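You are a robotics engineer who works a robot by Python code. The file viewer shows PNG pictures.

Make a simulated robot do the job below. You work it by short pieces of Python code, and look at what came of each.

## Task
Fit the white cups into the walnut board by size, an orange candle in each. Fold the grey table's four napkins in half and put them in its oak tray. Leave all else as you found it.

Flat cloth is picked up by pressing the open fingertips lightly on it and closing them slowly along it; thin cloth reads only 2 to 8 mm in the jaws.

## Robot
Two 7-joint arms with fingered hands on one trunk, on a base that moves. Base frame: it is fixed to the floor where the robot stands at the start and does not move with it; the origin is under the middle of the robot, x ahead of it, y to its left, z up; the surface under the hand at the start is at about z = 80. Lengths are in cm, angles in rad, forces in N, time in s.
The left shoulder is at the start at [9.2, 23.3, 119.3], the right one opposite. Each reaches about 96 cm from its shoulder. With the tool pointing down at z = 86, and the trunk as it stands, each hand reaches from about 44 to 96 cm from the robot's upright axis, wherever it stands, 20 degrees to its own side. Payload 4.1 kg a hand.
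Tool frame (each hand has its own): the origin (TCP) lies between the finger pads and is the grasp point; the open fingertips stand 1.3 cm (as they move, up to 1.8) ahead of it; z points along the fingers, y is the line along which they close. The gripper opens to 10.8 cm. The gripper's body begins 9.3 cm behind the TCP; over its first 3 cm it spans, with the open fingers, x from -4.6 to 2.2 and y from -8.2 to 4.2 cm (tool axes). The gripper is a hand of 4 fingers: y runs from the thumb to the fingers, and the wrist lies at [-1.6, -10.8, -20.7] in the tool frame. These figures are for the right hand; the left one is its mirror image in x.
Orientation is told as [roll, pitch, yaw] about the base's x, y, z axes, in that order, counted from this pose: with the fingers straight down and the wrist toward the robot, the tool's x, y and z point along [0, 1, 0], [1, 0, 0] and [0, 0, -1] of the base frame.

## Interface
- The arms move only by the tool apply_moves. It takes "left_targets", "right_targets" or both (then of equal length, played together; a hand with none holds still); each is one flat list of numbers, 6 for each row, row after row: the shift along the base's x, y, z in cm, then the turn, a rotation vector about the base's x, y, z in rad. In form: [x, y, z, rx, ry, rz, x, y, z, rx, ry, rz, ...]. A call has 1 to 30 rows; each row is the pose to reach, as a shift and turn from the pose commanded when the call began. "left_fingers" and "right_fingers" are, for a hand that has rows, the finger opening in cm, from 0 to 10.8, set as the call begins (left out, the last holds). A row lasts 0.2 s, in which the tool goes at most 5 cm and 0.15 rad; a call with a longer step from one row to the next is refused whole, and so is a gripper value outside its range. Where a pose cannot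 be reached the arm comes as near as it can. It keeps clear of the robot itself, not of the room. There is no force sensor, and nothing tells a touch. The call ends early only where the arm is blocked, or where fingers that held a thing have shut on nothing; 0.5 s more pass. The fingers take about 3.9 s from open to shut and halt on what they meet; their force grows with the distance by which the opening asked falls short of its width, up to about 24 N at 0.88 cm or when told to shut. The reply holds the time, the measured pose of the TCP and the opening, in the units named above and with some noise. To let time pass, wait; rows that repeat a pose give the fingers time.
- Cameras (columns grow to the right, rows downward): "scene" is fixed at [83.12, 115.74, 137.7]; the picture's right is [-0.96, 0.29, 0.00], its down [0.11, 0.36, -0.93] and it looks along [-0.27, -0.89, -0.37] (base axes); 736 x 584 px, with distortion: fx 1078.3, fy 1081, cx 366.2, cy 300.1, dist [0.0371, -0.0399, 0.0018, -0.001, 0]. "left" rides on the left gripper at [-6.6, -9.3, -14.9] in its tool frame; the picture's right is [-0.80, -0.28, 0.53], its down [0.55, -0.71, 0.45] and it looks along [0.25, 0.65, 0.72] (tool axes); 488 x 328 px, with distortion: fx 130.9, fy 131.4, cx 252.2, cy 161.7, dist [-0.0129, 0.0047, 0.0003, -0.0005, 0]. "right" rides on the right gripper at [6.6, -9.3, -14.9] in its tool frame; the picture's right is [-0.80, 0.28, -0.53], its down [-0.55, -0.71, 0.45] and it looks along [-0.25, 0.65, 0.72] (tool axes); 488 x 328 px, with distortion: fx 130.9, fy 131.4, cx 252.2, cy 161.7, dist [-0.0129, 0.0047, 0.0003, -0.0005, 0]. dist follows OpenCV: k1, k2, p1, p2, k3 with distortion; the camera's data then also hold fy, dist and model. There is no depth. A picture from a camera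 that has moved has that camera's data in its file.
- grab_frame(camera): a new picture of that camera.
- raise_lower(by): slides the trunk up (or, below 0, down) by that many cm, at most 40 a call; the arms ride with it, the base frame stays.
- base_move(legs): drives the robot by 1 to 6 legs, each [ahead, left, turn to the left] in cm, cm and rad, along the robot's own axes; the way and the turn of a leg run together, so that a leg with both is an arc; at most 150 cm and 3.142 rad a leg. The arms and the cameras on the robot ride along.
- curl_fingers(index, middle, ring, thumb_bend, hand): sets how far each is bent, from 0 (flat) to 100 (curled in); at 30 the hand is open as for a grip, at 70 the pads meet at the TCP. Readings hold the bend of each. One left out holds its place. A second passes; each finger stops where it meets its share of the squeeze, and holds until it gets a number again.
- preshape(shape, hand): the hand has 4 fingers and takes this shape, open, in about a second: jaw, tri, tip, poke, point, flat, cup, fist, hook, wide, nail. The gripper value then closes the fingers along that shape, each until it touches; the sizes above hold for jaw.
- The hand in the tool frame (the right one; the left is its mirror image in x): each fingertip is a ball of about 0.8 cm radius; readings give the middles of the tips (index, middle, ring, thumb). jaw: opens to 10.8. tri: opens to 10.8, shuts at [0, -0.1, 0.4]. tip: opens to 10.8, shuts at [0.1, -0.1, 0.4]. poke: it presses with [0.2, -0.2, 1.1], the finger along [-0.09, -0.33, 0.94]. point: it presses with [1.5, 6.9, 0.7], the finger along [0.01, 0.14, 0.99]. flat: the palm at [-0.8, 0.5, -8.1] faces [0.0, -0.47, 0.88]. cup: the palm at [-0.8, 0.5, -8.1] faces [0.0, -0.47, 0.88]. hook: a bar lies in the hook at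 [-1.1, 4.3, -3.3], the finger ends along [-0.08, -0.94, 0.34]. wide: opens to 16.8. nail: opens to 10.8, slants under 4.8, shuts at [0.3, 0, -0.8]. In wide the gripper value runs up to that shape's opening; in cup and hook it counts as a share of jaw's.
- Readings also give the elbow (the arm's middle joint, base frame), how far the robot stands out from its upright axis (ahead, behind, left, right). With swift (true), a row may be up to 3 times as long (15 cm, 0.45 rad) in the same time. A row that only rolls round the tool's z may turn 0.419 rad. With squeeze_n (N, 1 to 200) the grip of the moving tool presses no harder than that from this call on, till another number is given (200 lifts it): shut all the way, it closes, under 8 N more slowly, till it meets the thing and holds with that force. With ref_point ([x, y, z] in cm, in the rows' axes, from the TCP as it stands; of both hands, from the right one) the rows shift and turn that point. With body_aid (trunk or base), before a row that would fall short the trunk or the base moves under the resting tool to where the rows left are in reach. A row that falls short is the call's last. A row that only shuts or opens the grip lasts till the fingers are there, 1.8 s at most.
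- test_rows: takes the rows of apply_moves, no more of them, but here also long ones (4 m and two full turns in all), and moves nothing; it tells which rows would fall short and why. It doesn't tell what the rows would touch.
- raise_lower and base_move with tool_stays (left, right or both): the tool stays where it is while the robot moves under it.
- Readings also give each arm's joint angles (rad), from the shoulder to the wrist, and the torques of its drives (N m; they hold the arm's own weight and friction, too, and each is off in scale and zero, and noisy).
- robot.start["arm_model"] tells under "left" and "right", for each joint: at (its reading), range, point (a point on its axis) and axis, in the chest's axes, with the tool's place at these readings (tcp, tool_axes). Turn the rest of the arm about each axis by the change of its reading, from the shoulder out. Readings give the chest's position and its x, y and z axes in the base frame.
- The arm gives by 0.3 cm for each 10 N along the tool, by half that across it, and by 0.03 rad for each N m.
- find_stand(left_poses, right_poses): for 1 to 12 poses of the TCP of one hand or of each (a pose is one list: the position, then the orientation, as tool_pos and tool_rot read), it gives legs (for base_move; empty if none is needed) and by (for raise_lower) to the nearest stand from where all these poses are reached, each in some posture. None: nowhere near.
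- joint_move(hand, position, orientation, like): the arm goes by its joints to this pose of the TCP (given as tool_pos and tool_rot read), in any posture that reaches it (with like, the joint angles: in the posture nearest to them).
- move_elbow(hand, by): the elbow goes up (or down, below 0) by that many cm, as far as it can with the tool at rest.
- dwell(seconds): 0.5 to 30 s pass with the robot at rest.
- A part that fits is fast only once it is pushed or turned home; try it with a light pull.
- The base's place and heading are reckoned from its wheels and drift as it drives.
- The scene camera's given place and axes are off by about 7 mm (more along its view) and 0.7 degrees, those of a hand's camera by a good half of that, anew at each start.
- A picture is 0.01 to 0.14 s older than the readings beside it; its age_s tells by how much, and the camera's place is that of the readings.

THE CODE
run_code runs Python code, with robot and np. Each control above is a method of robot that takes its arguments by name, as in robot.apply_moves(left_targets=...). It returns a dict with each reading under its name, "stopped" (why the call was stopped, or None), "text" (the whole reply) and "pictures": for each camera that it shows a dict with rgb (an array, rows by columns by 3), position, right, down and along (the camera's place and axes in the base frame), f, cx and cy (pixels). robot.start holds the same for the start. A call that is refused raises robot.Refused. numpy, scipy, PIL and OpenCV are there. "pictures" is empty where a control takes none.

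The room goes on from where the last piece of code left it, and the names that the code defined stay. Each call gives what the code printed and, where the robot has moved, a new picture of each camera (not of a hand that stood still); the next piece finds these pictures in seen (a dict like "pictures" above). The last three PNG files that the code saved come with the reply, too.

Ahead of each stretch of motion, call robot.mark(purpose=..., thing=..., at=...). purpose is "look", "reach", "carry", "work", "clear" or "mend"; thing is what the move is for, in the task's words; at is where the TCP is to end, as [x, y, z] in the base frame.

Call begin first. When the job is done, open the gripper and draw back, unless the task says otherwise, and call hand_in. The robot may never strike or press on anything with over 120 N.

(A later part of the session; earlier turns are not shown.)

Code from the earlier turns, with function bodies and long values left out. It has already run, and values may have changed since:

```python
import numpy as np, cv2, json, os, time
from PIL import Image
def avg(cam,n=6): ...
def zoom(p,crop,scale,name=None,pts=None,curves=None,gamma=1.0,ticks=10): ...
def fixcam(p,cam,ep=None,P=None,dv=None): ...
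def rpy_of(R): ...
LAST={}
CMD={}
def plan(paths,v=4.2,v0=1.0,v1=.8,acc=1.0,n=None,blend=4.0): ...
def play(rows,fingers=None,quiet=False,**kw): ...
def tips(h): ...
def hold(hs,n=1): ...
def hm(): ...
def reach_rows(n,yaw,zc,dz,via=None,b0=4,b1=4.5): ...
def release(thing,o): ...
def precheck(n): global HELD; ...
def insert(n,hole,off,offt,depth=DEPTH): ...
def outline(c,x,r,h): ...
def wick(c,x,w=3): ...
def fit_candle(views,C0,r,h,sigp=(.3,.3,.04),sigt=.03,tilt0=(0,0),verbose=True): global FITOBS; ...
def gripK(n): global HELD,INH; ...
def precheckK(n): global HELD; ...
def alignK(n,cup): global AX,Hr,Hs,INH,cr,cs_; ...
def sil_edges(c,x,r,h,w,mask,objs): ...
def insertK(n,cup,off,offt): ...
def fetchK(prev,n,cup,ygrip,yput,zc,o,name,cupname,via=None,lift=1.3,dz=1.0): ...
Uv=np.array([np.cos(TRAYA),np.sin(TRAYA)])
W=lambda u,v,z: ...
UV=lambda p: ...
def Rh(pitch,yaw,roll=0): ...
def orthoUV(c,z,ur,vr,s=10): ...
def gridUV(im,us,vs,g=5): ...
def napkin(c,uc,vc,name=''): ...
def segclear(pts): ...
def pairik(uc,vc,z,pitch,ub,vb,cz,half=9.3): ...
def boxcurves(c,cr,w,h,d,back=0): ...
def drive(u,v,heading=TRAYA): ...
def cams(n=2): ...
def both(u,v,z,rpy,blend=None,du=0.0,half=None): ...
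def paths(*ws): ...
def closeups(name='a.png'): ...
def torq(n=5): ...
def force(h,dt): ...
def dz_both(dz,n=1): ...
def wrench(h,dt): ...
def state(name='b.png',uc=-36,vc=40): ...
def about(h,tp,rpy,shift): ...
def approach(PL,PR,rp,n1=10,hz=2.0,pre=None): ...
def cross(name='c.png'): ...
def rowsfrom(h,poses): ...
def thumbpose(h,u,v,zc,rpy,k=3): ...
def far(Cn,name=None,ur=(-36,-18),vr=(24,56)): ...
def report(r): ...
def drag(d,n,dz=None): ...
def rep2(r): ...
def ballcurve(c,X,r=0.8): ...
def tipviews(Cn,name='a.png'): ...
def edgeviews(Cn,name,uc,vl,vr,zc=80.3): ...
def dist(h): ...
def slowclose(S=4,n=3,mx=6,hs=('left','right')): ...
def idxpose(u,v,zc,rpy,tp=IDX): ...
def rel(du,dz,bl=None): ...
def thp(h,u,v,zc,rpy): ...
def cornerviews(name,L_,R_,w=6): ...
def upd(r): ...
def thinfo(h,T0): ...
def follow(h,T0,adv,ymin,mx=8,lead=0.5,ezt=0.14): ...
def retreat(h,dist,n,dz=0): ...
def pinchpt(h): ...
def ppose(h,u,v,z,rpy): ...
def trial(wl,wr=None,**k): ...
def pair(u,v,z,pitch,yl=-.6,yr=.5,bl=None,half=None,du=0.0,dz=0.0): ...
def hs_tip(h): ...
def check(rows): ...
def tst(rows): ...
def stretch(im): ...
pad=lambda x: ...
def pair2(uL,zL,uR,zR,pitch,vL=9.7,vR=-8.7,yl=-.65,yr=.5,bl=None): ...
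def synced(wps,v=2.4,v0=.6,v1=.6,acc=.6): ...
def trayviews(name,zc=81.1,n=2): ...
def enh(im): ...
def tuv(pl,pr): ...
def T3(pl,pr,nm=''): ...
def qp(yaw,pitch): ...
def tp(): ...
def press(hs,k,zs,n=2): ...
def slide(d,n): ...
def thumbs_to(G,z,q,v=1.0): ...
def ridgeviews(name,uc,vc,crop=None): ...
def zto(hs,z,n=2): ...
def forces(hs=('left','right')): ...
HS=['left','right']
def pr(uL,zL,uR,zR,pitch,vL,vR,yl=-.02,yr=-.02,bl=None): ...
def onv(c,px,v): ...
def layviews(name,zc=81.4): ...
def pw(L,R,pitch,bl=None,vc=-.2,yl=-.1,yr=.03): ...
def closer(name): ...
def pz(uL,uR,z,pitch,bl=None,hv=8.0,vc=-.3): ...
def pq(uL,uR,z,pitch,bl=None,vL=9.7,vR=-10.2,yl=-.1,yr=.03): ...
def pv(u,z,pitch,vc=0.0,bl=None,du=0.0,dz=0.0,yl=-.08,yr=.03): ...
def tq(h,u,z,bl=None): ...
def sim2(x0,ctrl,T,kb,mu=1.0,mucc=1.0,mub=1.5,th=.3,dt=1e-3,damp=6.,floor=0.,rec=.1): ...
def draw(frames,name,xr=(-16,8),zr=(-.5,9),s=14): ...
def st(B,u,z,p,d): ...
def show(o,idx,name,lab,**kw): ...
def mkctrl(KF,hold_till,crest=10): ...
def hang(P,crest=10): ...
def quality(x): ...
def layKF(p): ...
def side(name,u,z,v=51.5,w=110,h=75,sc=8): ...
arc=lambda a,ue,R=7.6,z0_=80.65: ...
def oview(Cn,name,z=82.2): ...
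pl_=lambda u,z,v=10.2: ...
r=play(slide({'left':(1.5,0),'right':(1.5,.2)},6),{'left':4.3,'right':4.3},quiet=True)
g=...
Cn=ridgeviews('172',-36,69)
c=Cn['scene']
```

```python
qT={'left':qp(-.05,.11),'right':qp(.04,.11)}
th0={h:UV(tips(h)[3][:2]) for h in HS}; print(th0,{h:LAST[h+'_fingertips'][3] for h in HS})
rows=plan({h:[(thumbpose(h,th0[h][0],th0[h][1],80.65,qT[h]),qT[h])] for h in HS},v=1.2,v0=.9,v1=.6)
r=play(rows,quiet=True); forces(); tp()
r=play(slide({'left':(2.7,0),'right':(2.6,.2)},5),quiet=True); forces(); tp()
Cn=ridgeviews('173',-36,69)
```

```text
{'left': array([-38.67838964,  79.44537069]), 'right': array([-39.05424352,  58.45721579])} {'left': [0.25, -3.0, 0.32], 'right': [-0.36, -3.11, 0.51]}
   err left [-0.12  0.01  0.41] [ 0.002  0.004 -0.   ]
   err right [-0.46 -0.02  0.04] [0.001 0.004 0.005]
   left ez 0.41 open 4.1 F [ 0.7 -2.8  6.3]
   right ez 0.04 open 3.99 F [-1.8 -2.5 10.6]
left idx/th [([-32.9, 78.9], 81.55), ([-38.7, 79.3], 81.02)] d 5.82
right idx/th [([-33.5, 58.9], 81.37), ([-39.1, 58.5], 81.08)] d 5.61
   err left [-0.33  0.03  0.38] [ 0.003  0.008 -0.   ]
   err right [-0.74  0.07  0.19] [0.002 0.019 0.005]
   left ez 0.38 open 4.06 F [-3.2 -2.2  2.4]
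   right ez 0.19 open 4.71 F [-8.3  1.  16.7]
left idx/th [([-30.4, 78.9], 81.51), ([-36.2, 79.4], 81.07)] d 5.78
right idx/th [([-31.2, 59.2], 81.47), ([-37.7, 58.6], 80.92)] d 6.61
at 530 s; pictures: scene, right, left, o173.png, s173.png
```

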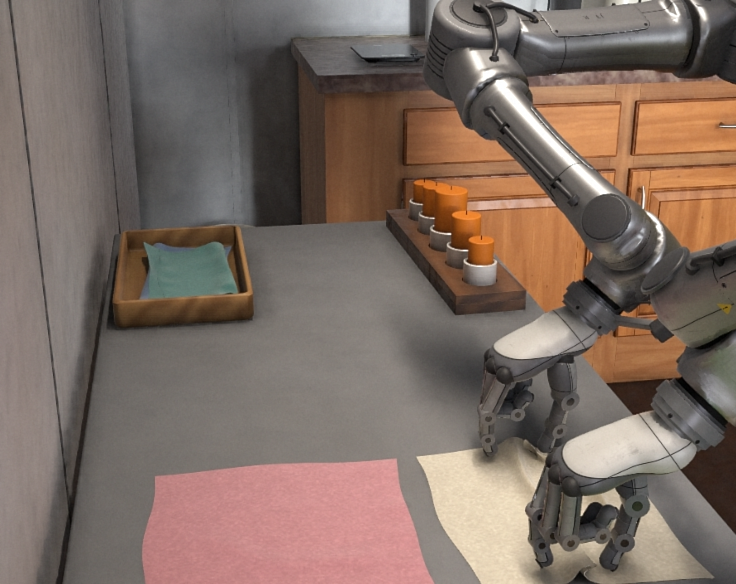

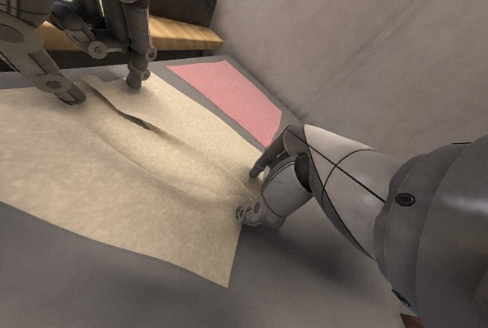

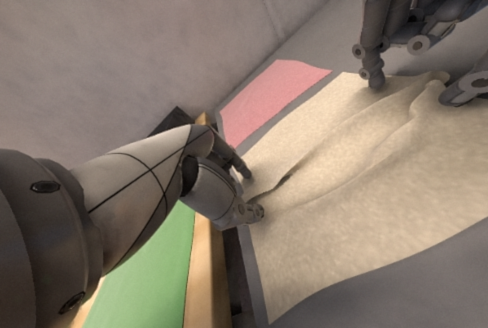

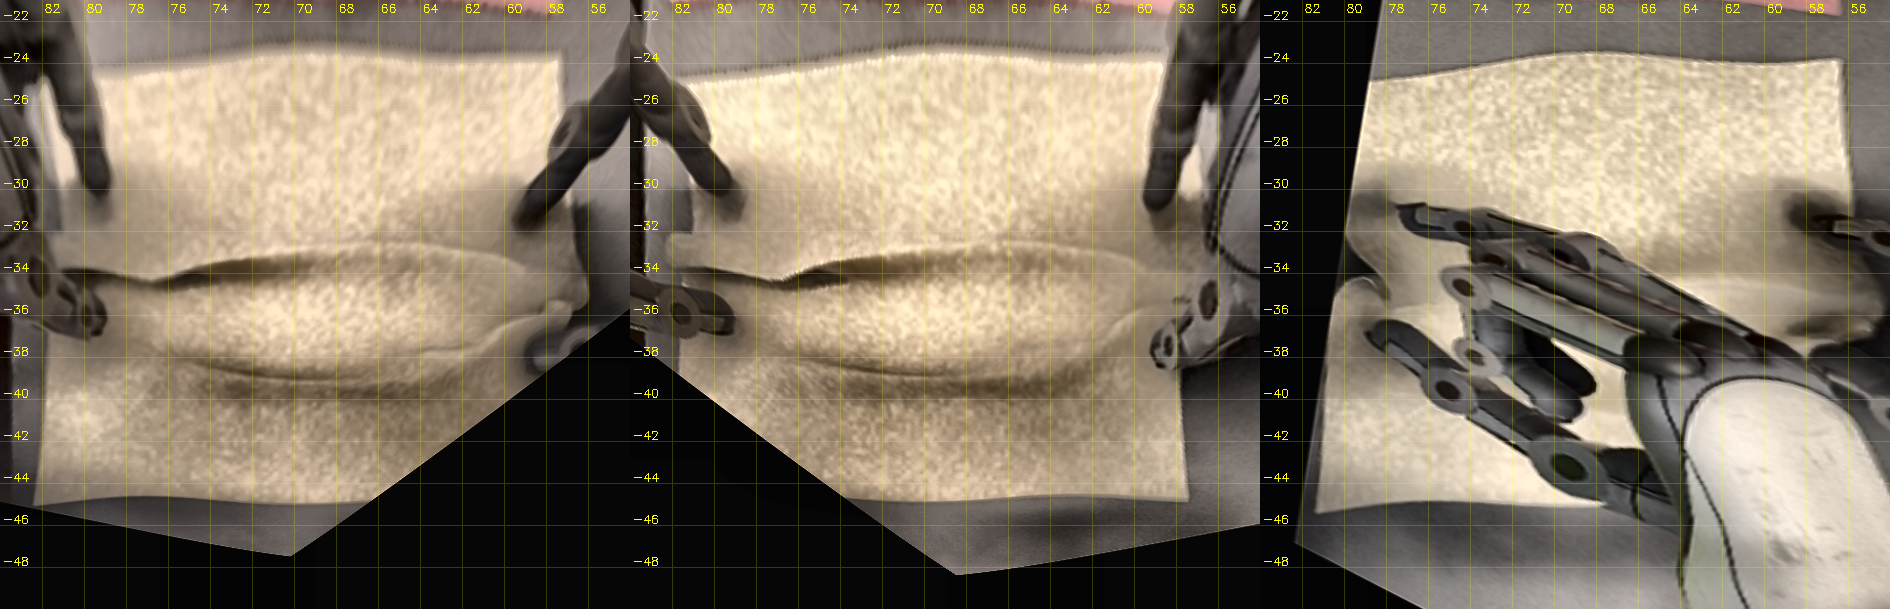

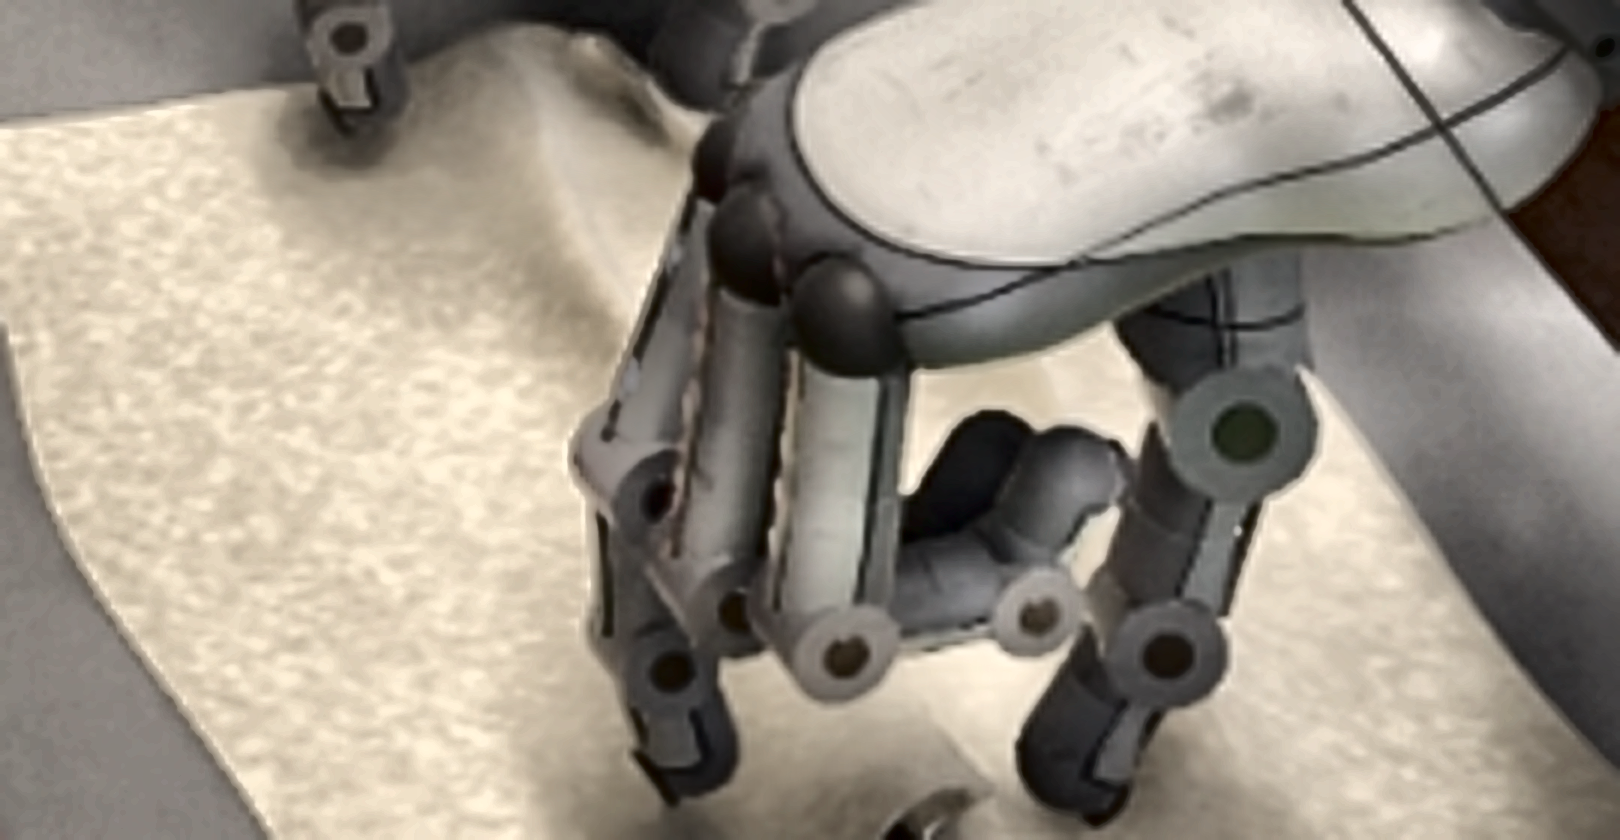

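```python
qH={'left':qp(-.05,.03),'right':qp(.04,.03)}
G={'left':(-33.7,79.1),'right':(-34.9,59.0)}
robot.mark(purpose='reach',thing='cream napkin',at=[float(x) for x in W(*G['left'],81.42).round(1)])
rows=plan({h:[(CMD[h][0]+np.r_[-.2*Uv,.45],rpy_of(CMD[h][1]),.2),(W(*G[h],81.45),qH[h])] for h in HS},v=1.2,v0=.9,v1=.6,n=3)
r=play(rows,quiet=True); forces(); tp()
r=play(hold(HS,1),{'left':1.8,'right':1.8},quiet=True,squeeze_n=6.5); forces(); tp()
Cn=ridgeviews('174',-36,69); tipviews(Cn,'t174.png')
```

```text
left ez 0.15 open 4.15 F [ 0.5 -1.1 -3.5]
   right ez -0.01 open 4.12 F [ 1.3 -0.4  4.6]
left idx/th [([-30.8, 79.0], 81.23), ([-36.7, 79.4], 81.22)] d 5.92
right idx/th [([-32.1, 59.0], 81.04), ([-38.1, 58.6], 81.09)] d 6.01
   left ez 0.16 open 2.09 F [-0.5 -2.9 -4.1]
   right ez -0.19 open 1.58 F [-0.4 -1.8  0.6]
left idx/th [([-32.0, 78.9], 81.29), ([-35.3, 79.2], 81.25)] d 3.28
right idx/th [([-34.6, 59.2], 81.08), ([-36.4, 59.0], 81.08)] d 1.84
at 533 s; pictures: scene, right, left, o174.png, s174.png, t174.png
```

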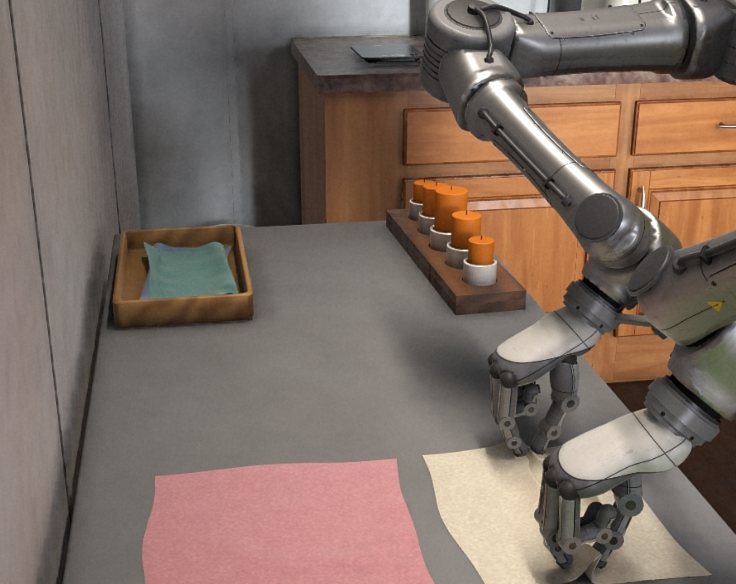

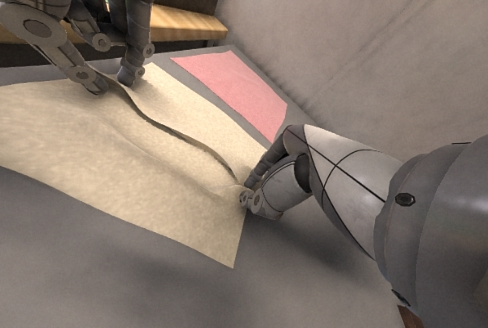

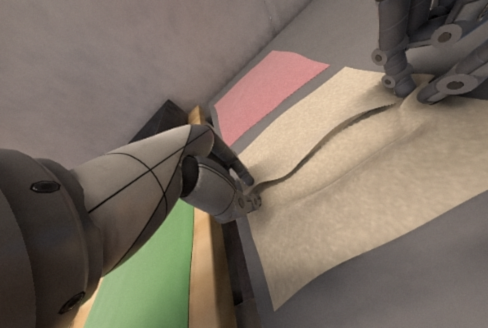

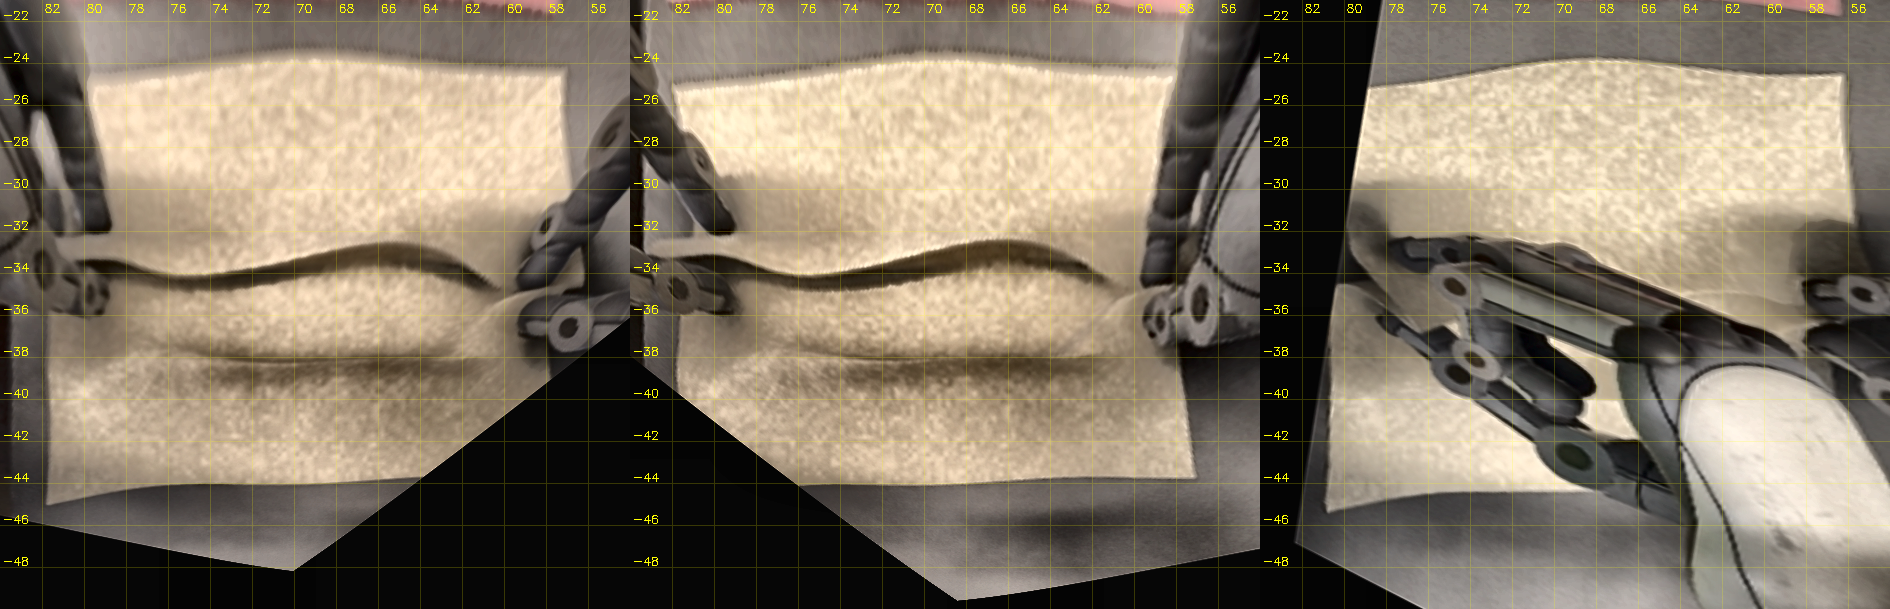

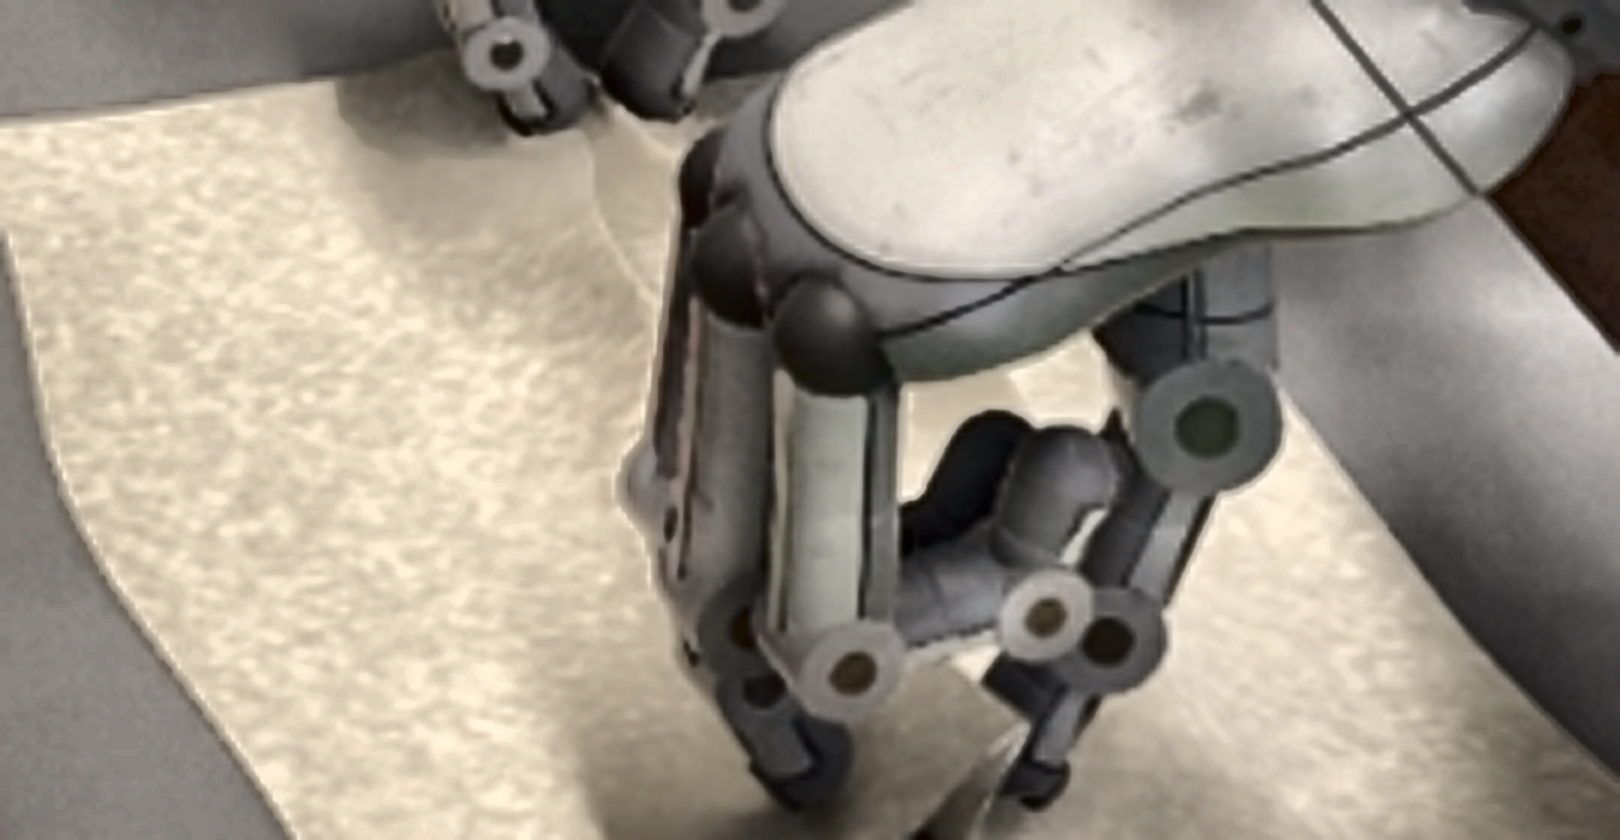

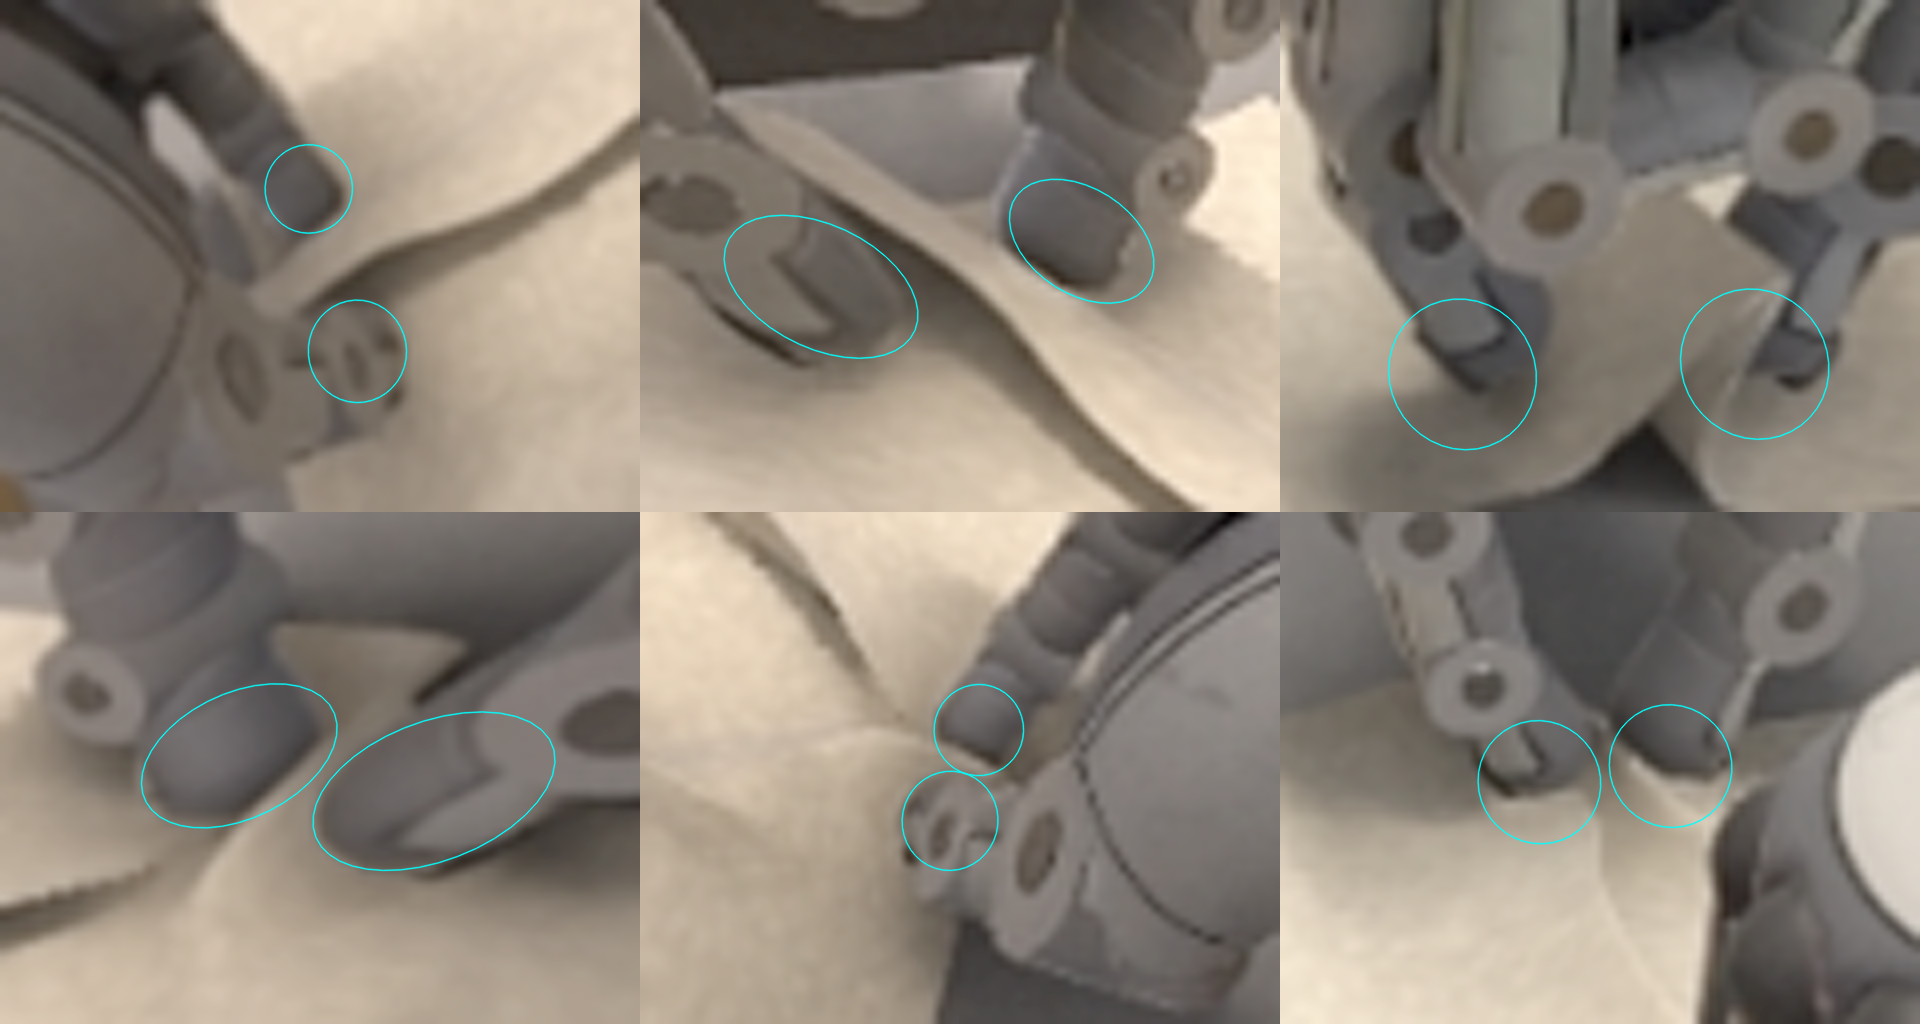

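```python
Cn=cams(8); c=fixcam(avg('scene',8),'scene')
Image.fromarray(np.concatenate([enh(zoom(Cn['left'],(350,50,470,150),8,None,gamma=1.1)),enh(zoom(Cn['right'],(180,140,300,240),8,None,gamma=1.1))],1)).save('h175.png')
Image.fromarray(enh(zoom(c,(485,425,575,490),16,None,gamma=.9))).save('z175.png')
```

```text
at 533 s; pictures: h175.png, z175.png
```

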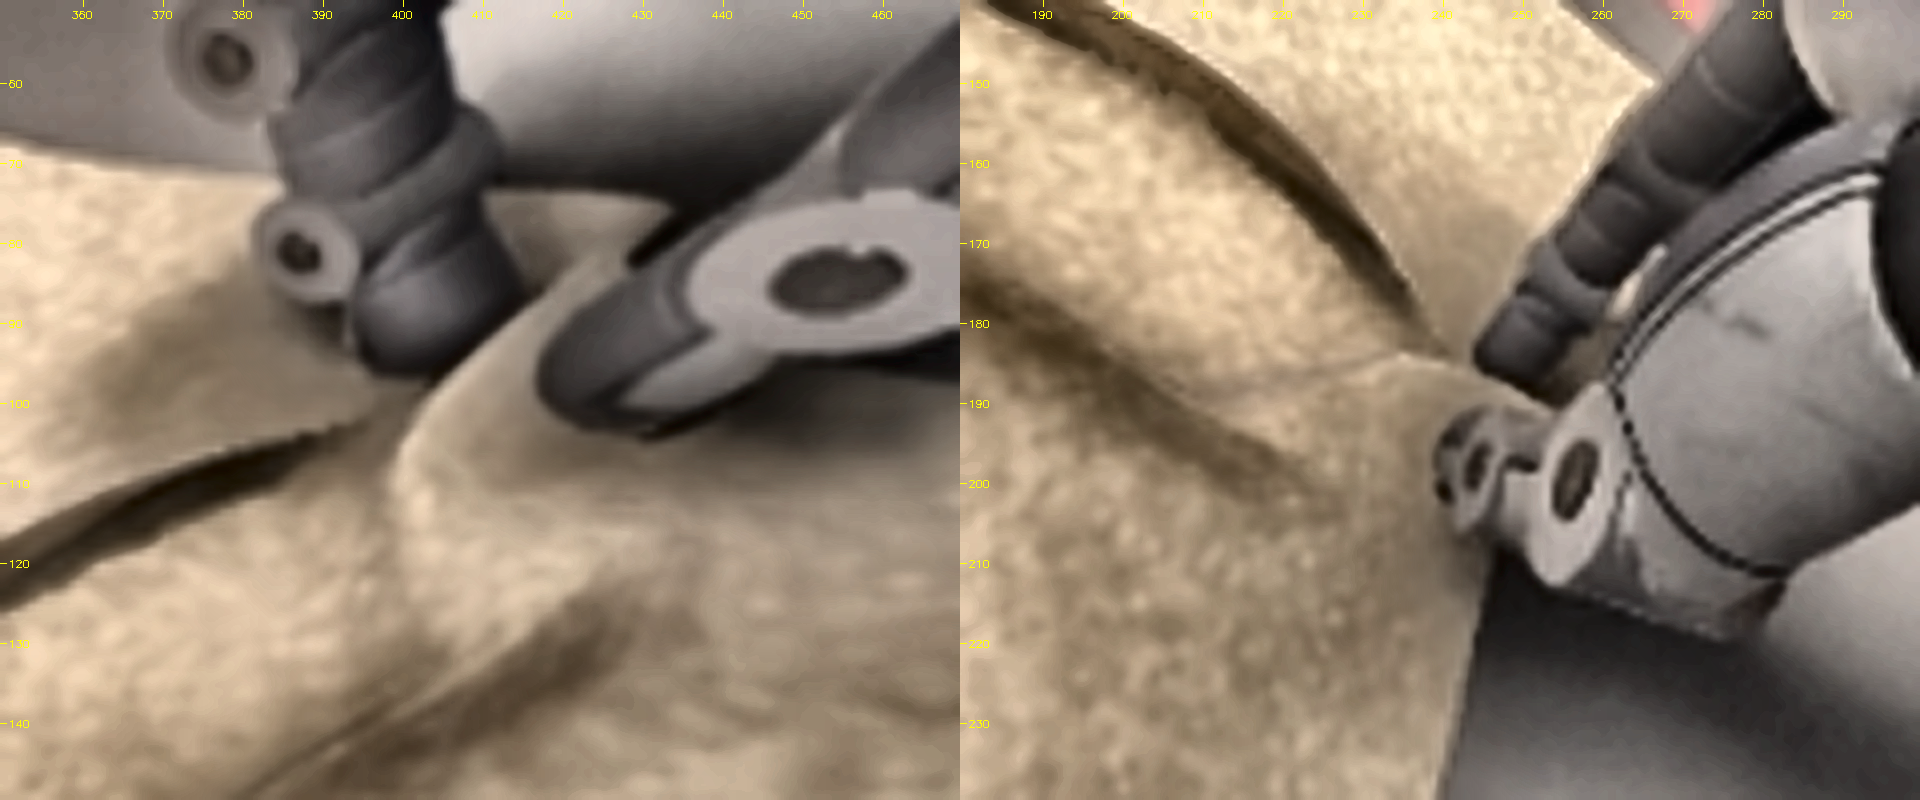

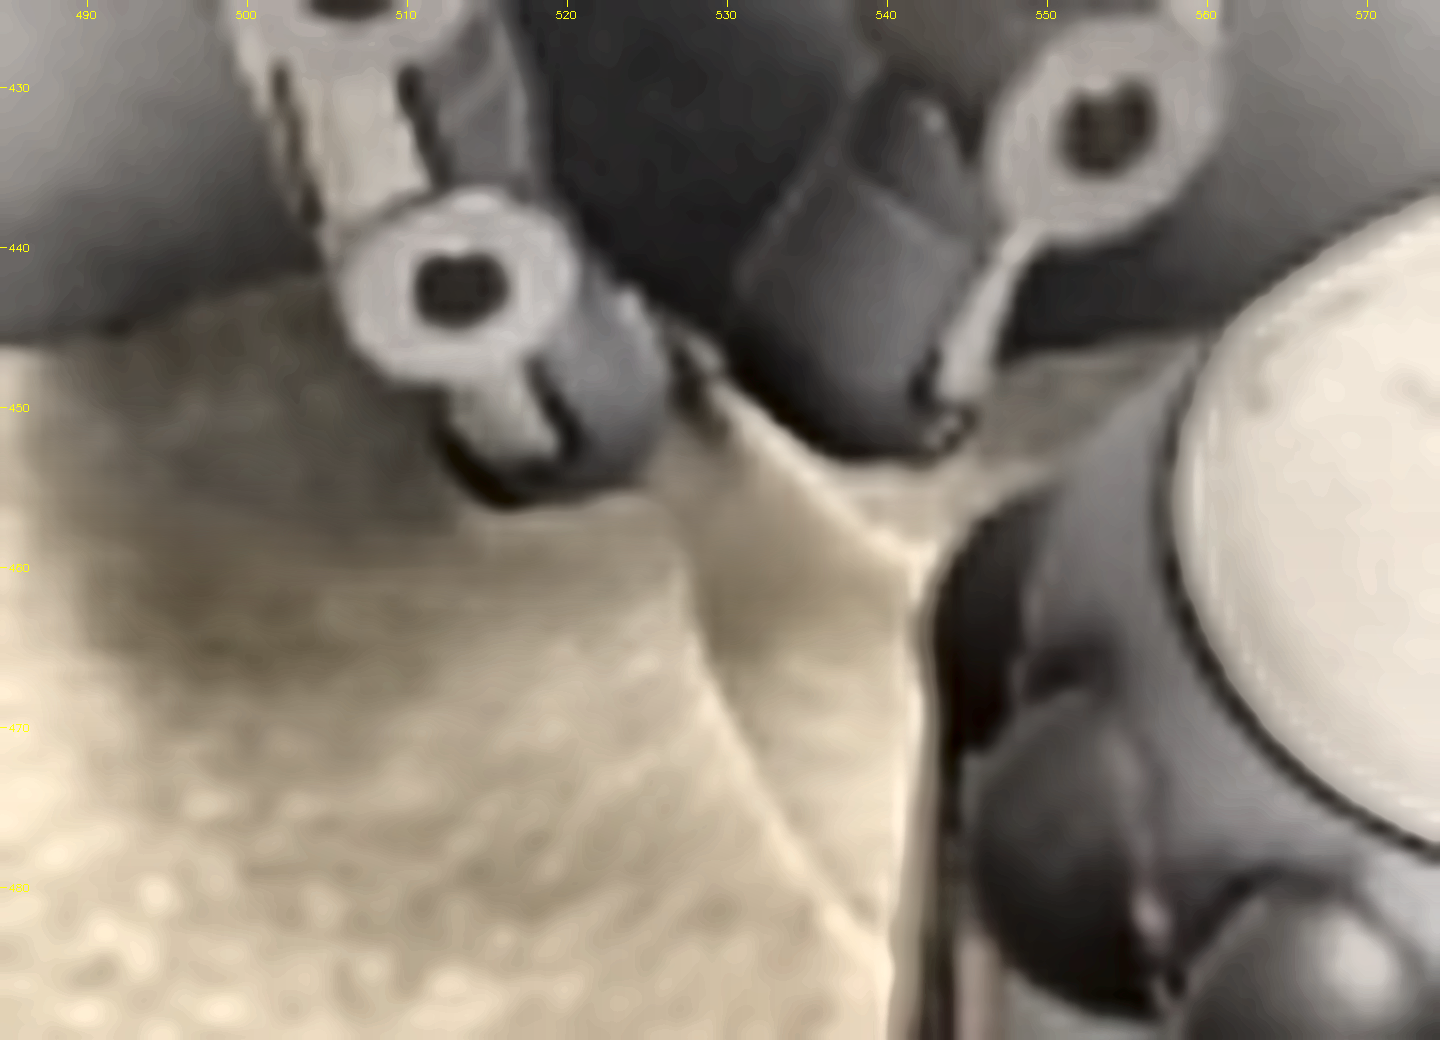

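```python
robot.mark(purpose='mend',thing='cream napkin',at=[float(x) for x in W(-32.9,59,81.42).round(1)])
q=qH['right']
rows=plan({'right':[(W(-34.8,59.0,82.5),q,.3),(W(-34.2,59.0,82.4),q,.3),(W(-34.1,59.0,81.5),q)]},v=.6,v0=.6,v1=.4,n=6)
r=play(rows,{'right':4.2},quiet=True,squeeze_n=200); forces(); tp()
Cn=cams(5); c=fixcam(avg('scene',5),'scene')
Image.fromarray(np.concatenate([enh(zoom(Cn['left'],(340,50,460,150),8,None,gamma=1.1)),enh(zoom(Cn['right'],(180,140,300,240),8,None,gamma=1.1))],1)).save('h176.png')
Image.fromarray(enh(zoom(c,(475,425,575,490),16,None,gamma=.9))).save('z176.png')
```

```text
err right [-0.32 -0.01 -0.09] [-0.001  0.     0.005]
   left ez 0.16 open 1.59 F [-1.4 -1.4 -2.8]
   right ez -0.09 open 4.35 F [-1.7 -1.3  5.3]
left idx/th [([-32.0, 78.9], 81.15), ([-35.4, 79.2], 81.18)] d 3.39
right idx/th [([-31.5, 59.1], 81.08), ([-37.3, 58.6], 81.04)] d 5.76
at 535 s; pictures: scene, right, h176.png, z176.png
```

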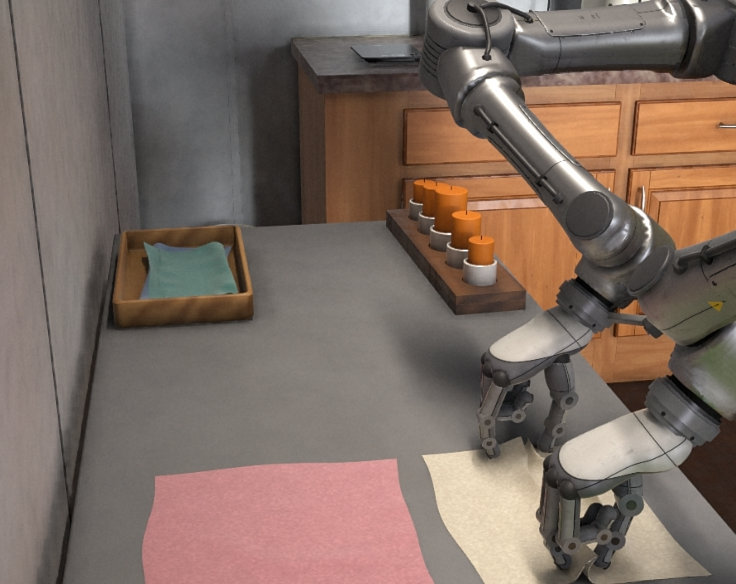

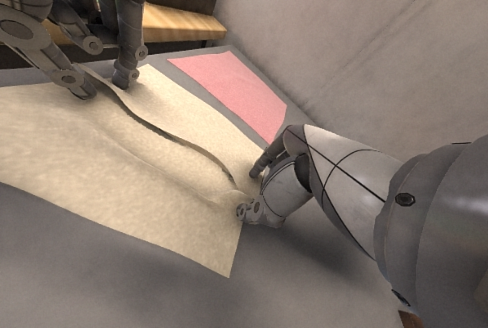

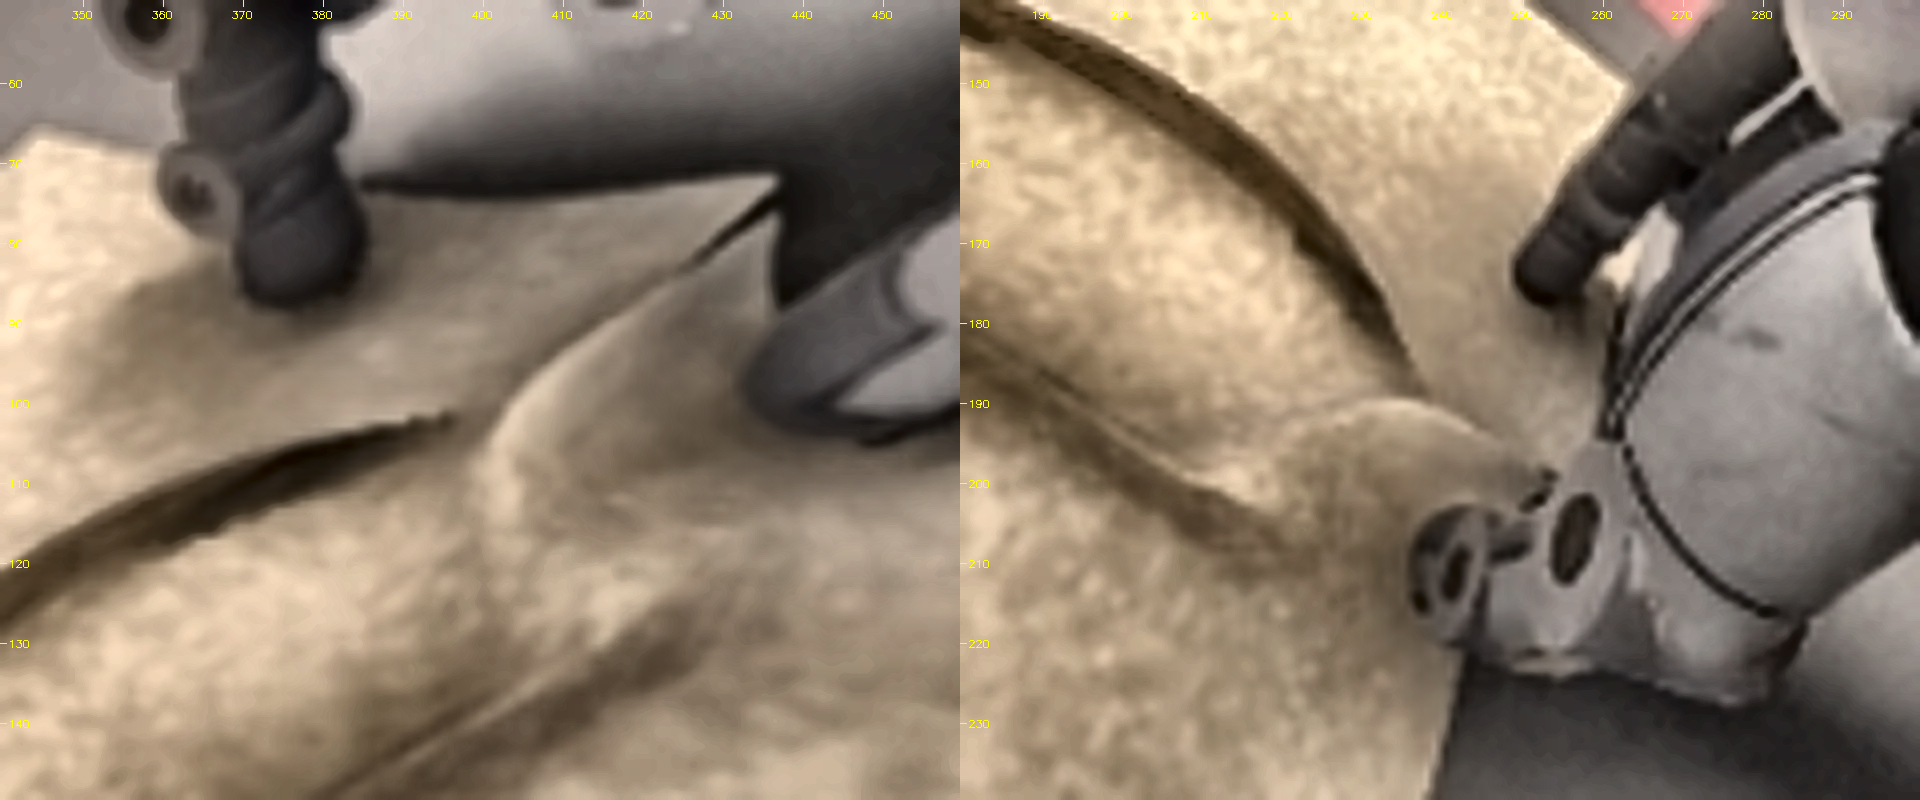

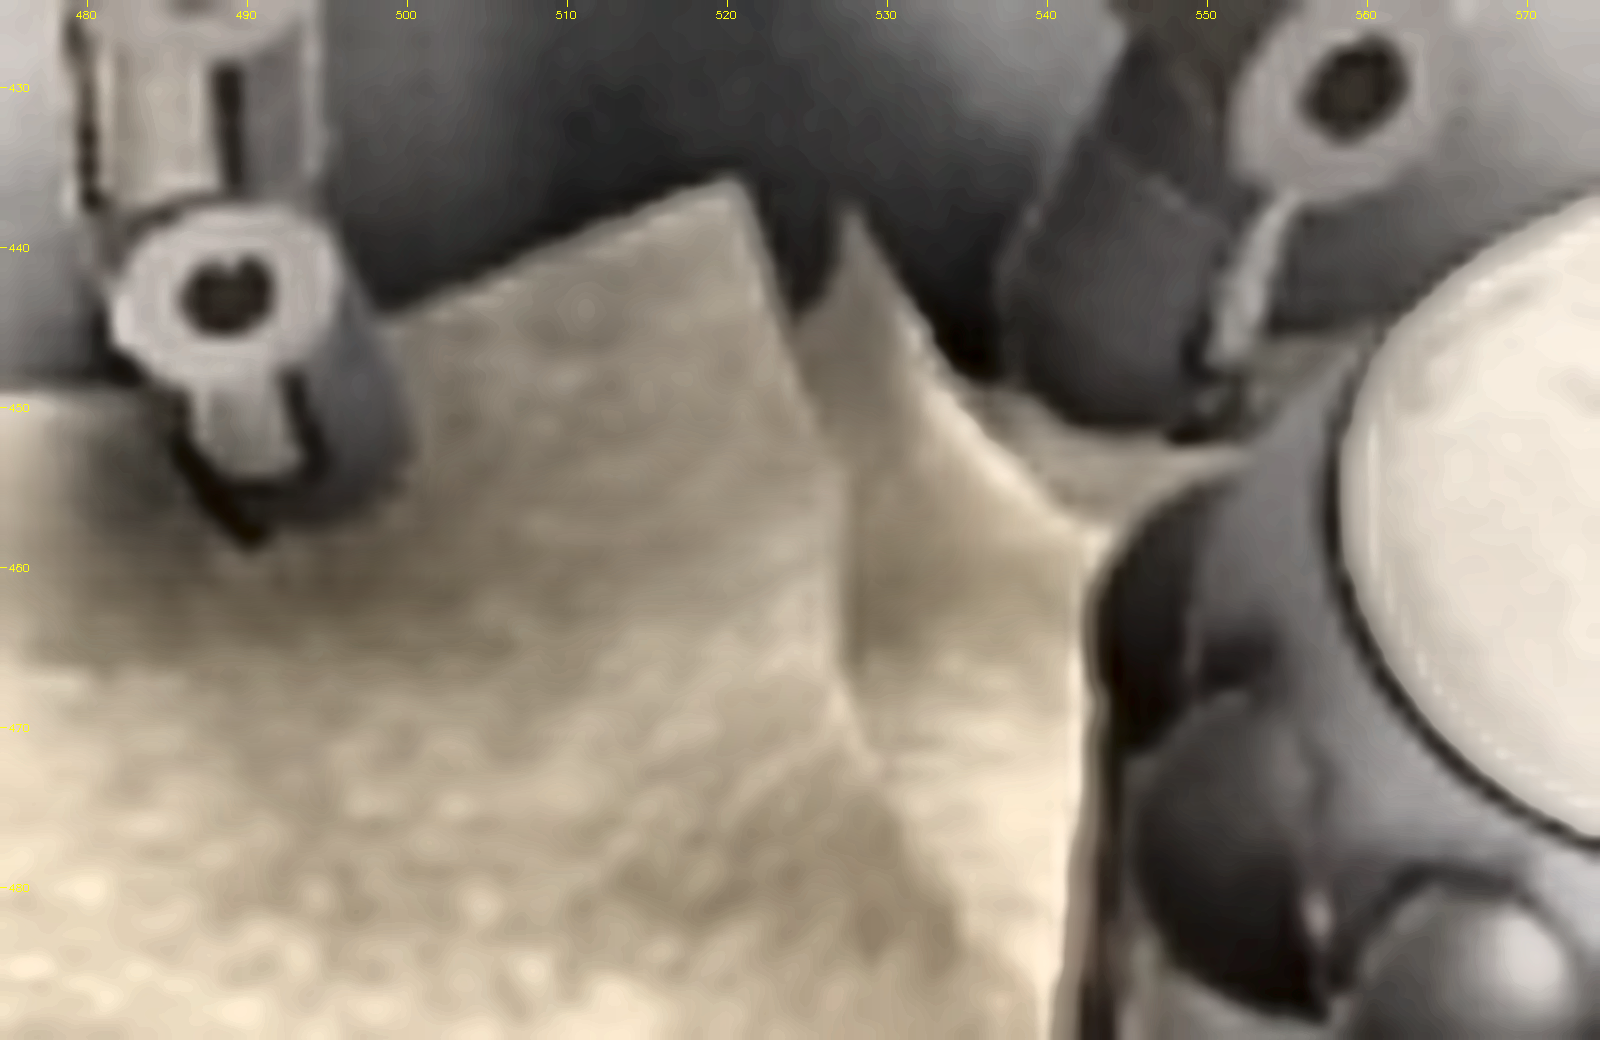

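```python
r=play(slide({'right':(1.2,0,0)},4),{'right':1.9},quiet=True,squeeze_n=6.5); forces(); tp()
Cn=cams(5); c=fixcam(avg('scene',5),'scene')
Image.fromarray(np.concatenate([enh(zoom(Cn['left'],(340,50,460,150),8,None,gamma=1.1)),enh(zoom(Cn['right'],(180,140,300,240),8,None,gamma=1.1))],1)).save('h177.png')
Image.fromarray(enh(zoom(c,(475,425,575,490),16,None,gamma=.9))).save('z177.png')
```

```text
left ez 0.13 open 1.58 F [ 1.2 -2.4 -5.4]
   right ez -0.18 open 2.92 F [ 1.4 -0.3  0.3]
left idx/th [([-32.0, 78.9], 81.12), ([-35.4, 79.2], 81.15)] d 3.39
right idx/th [([-31.4, 59.0], 80.91), ([-35.3, 58.8], 81.03)] d 3.90
at 536 s; pictures: scene, right, h177.png, z177.png
```

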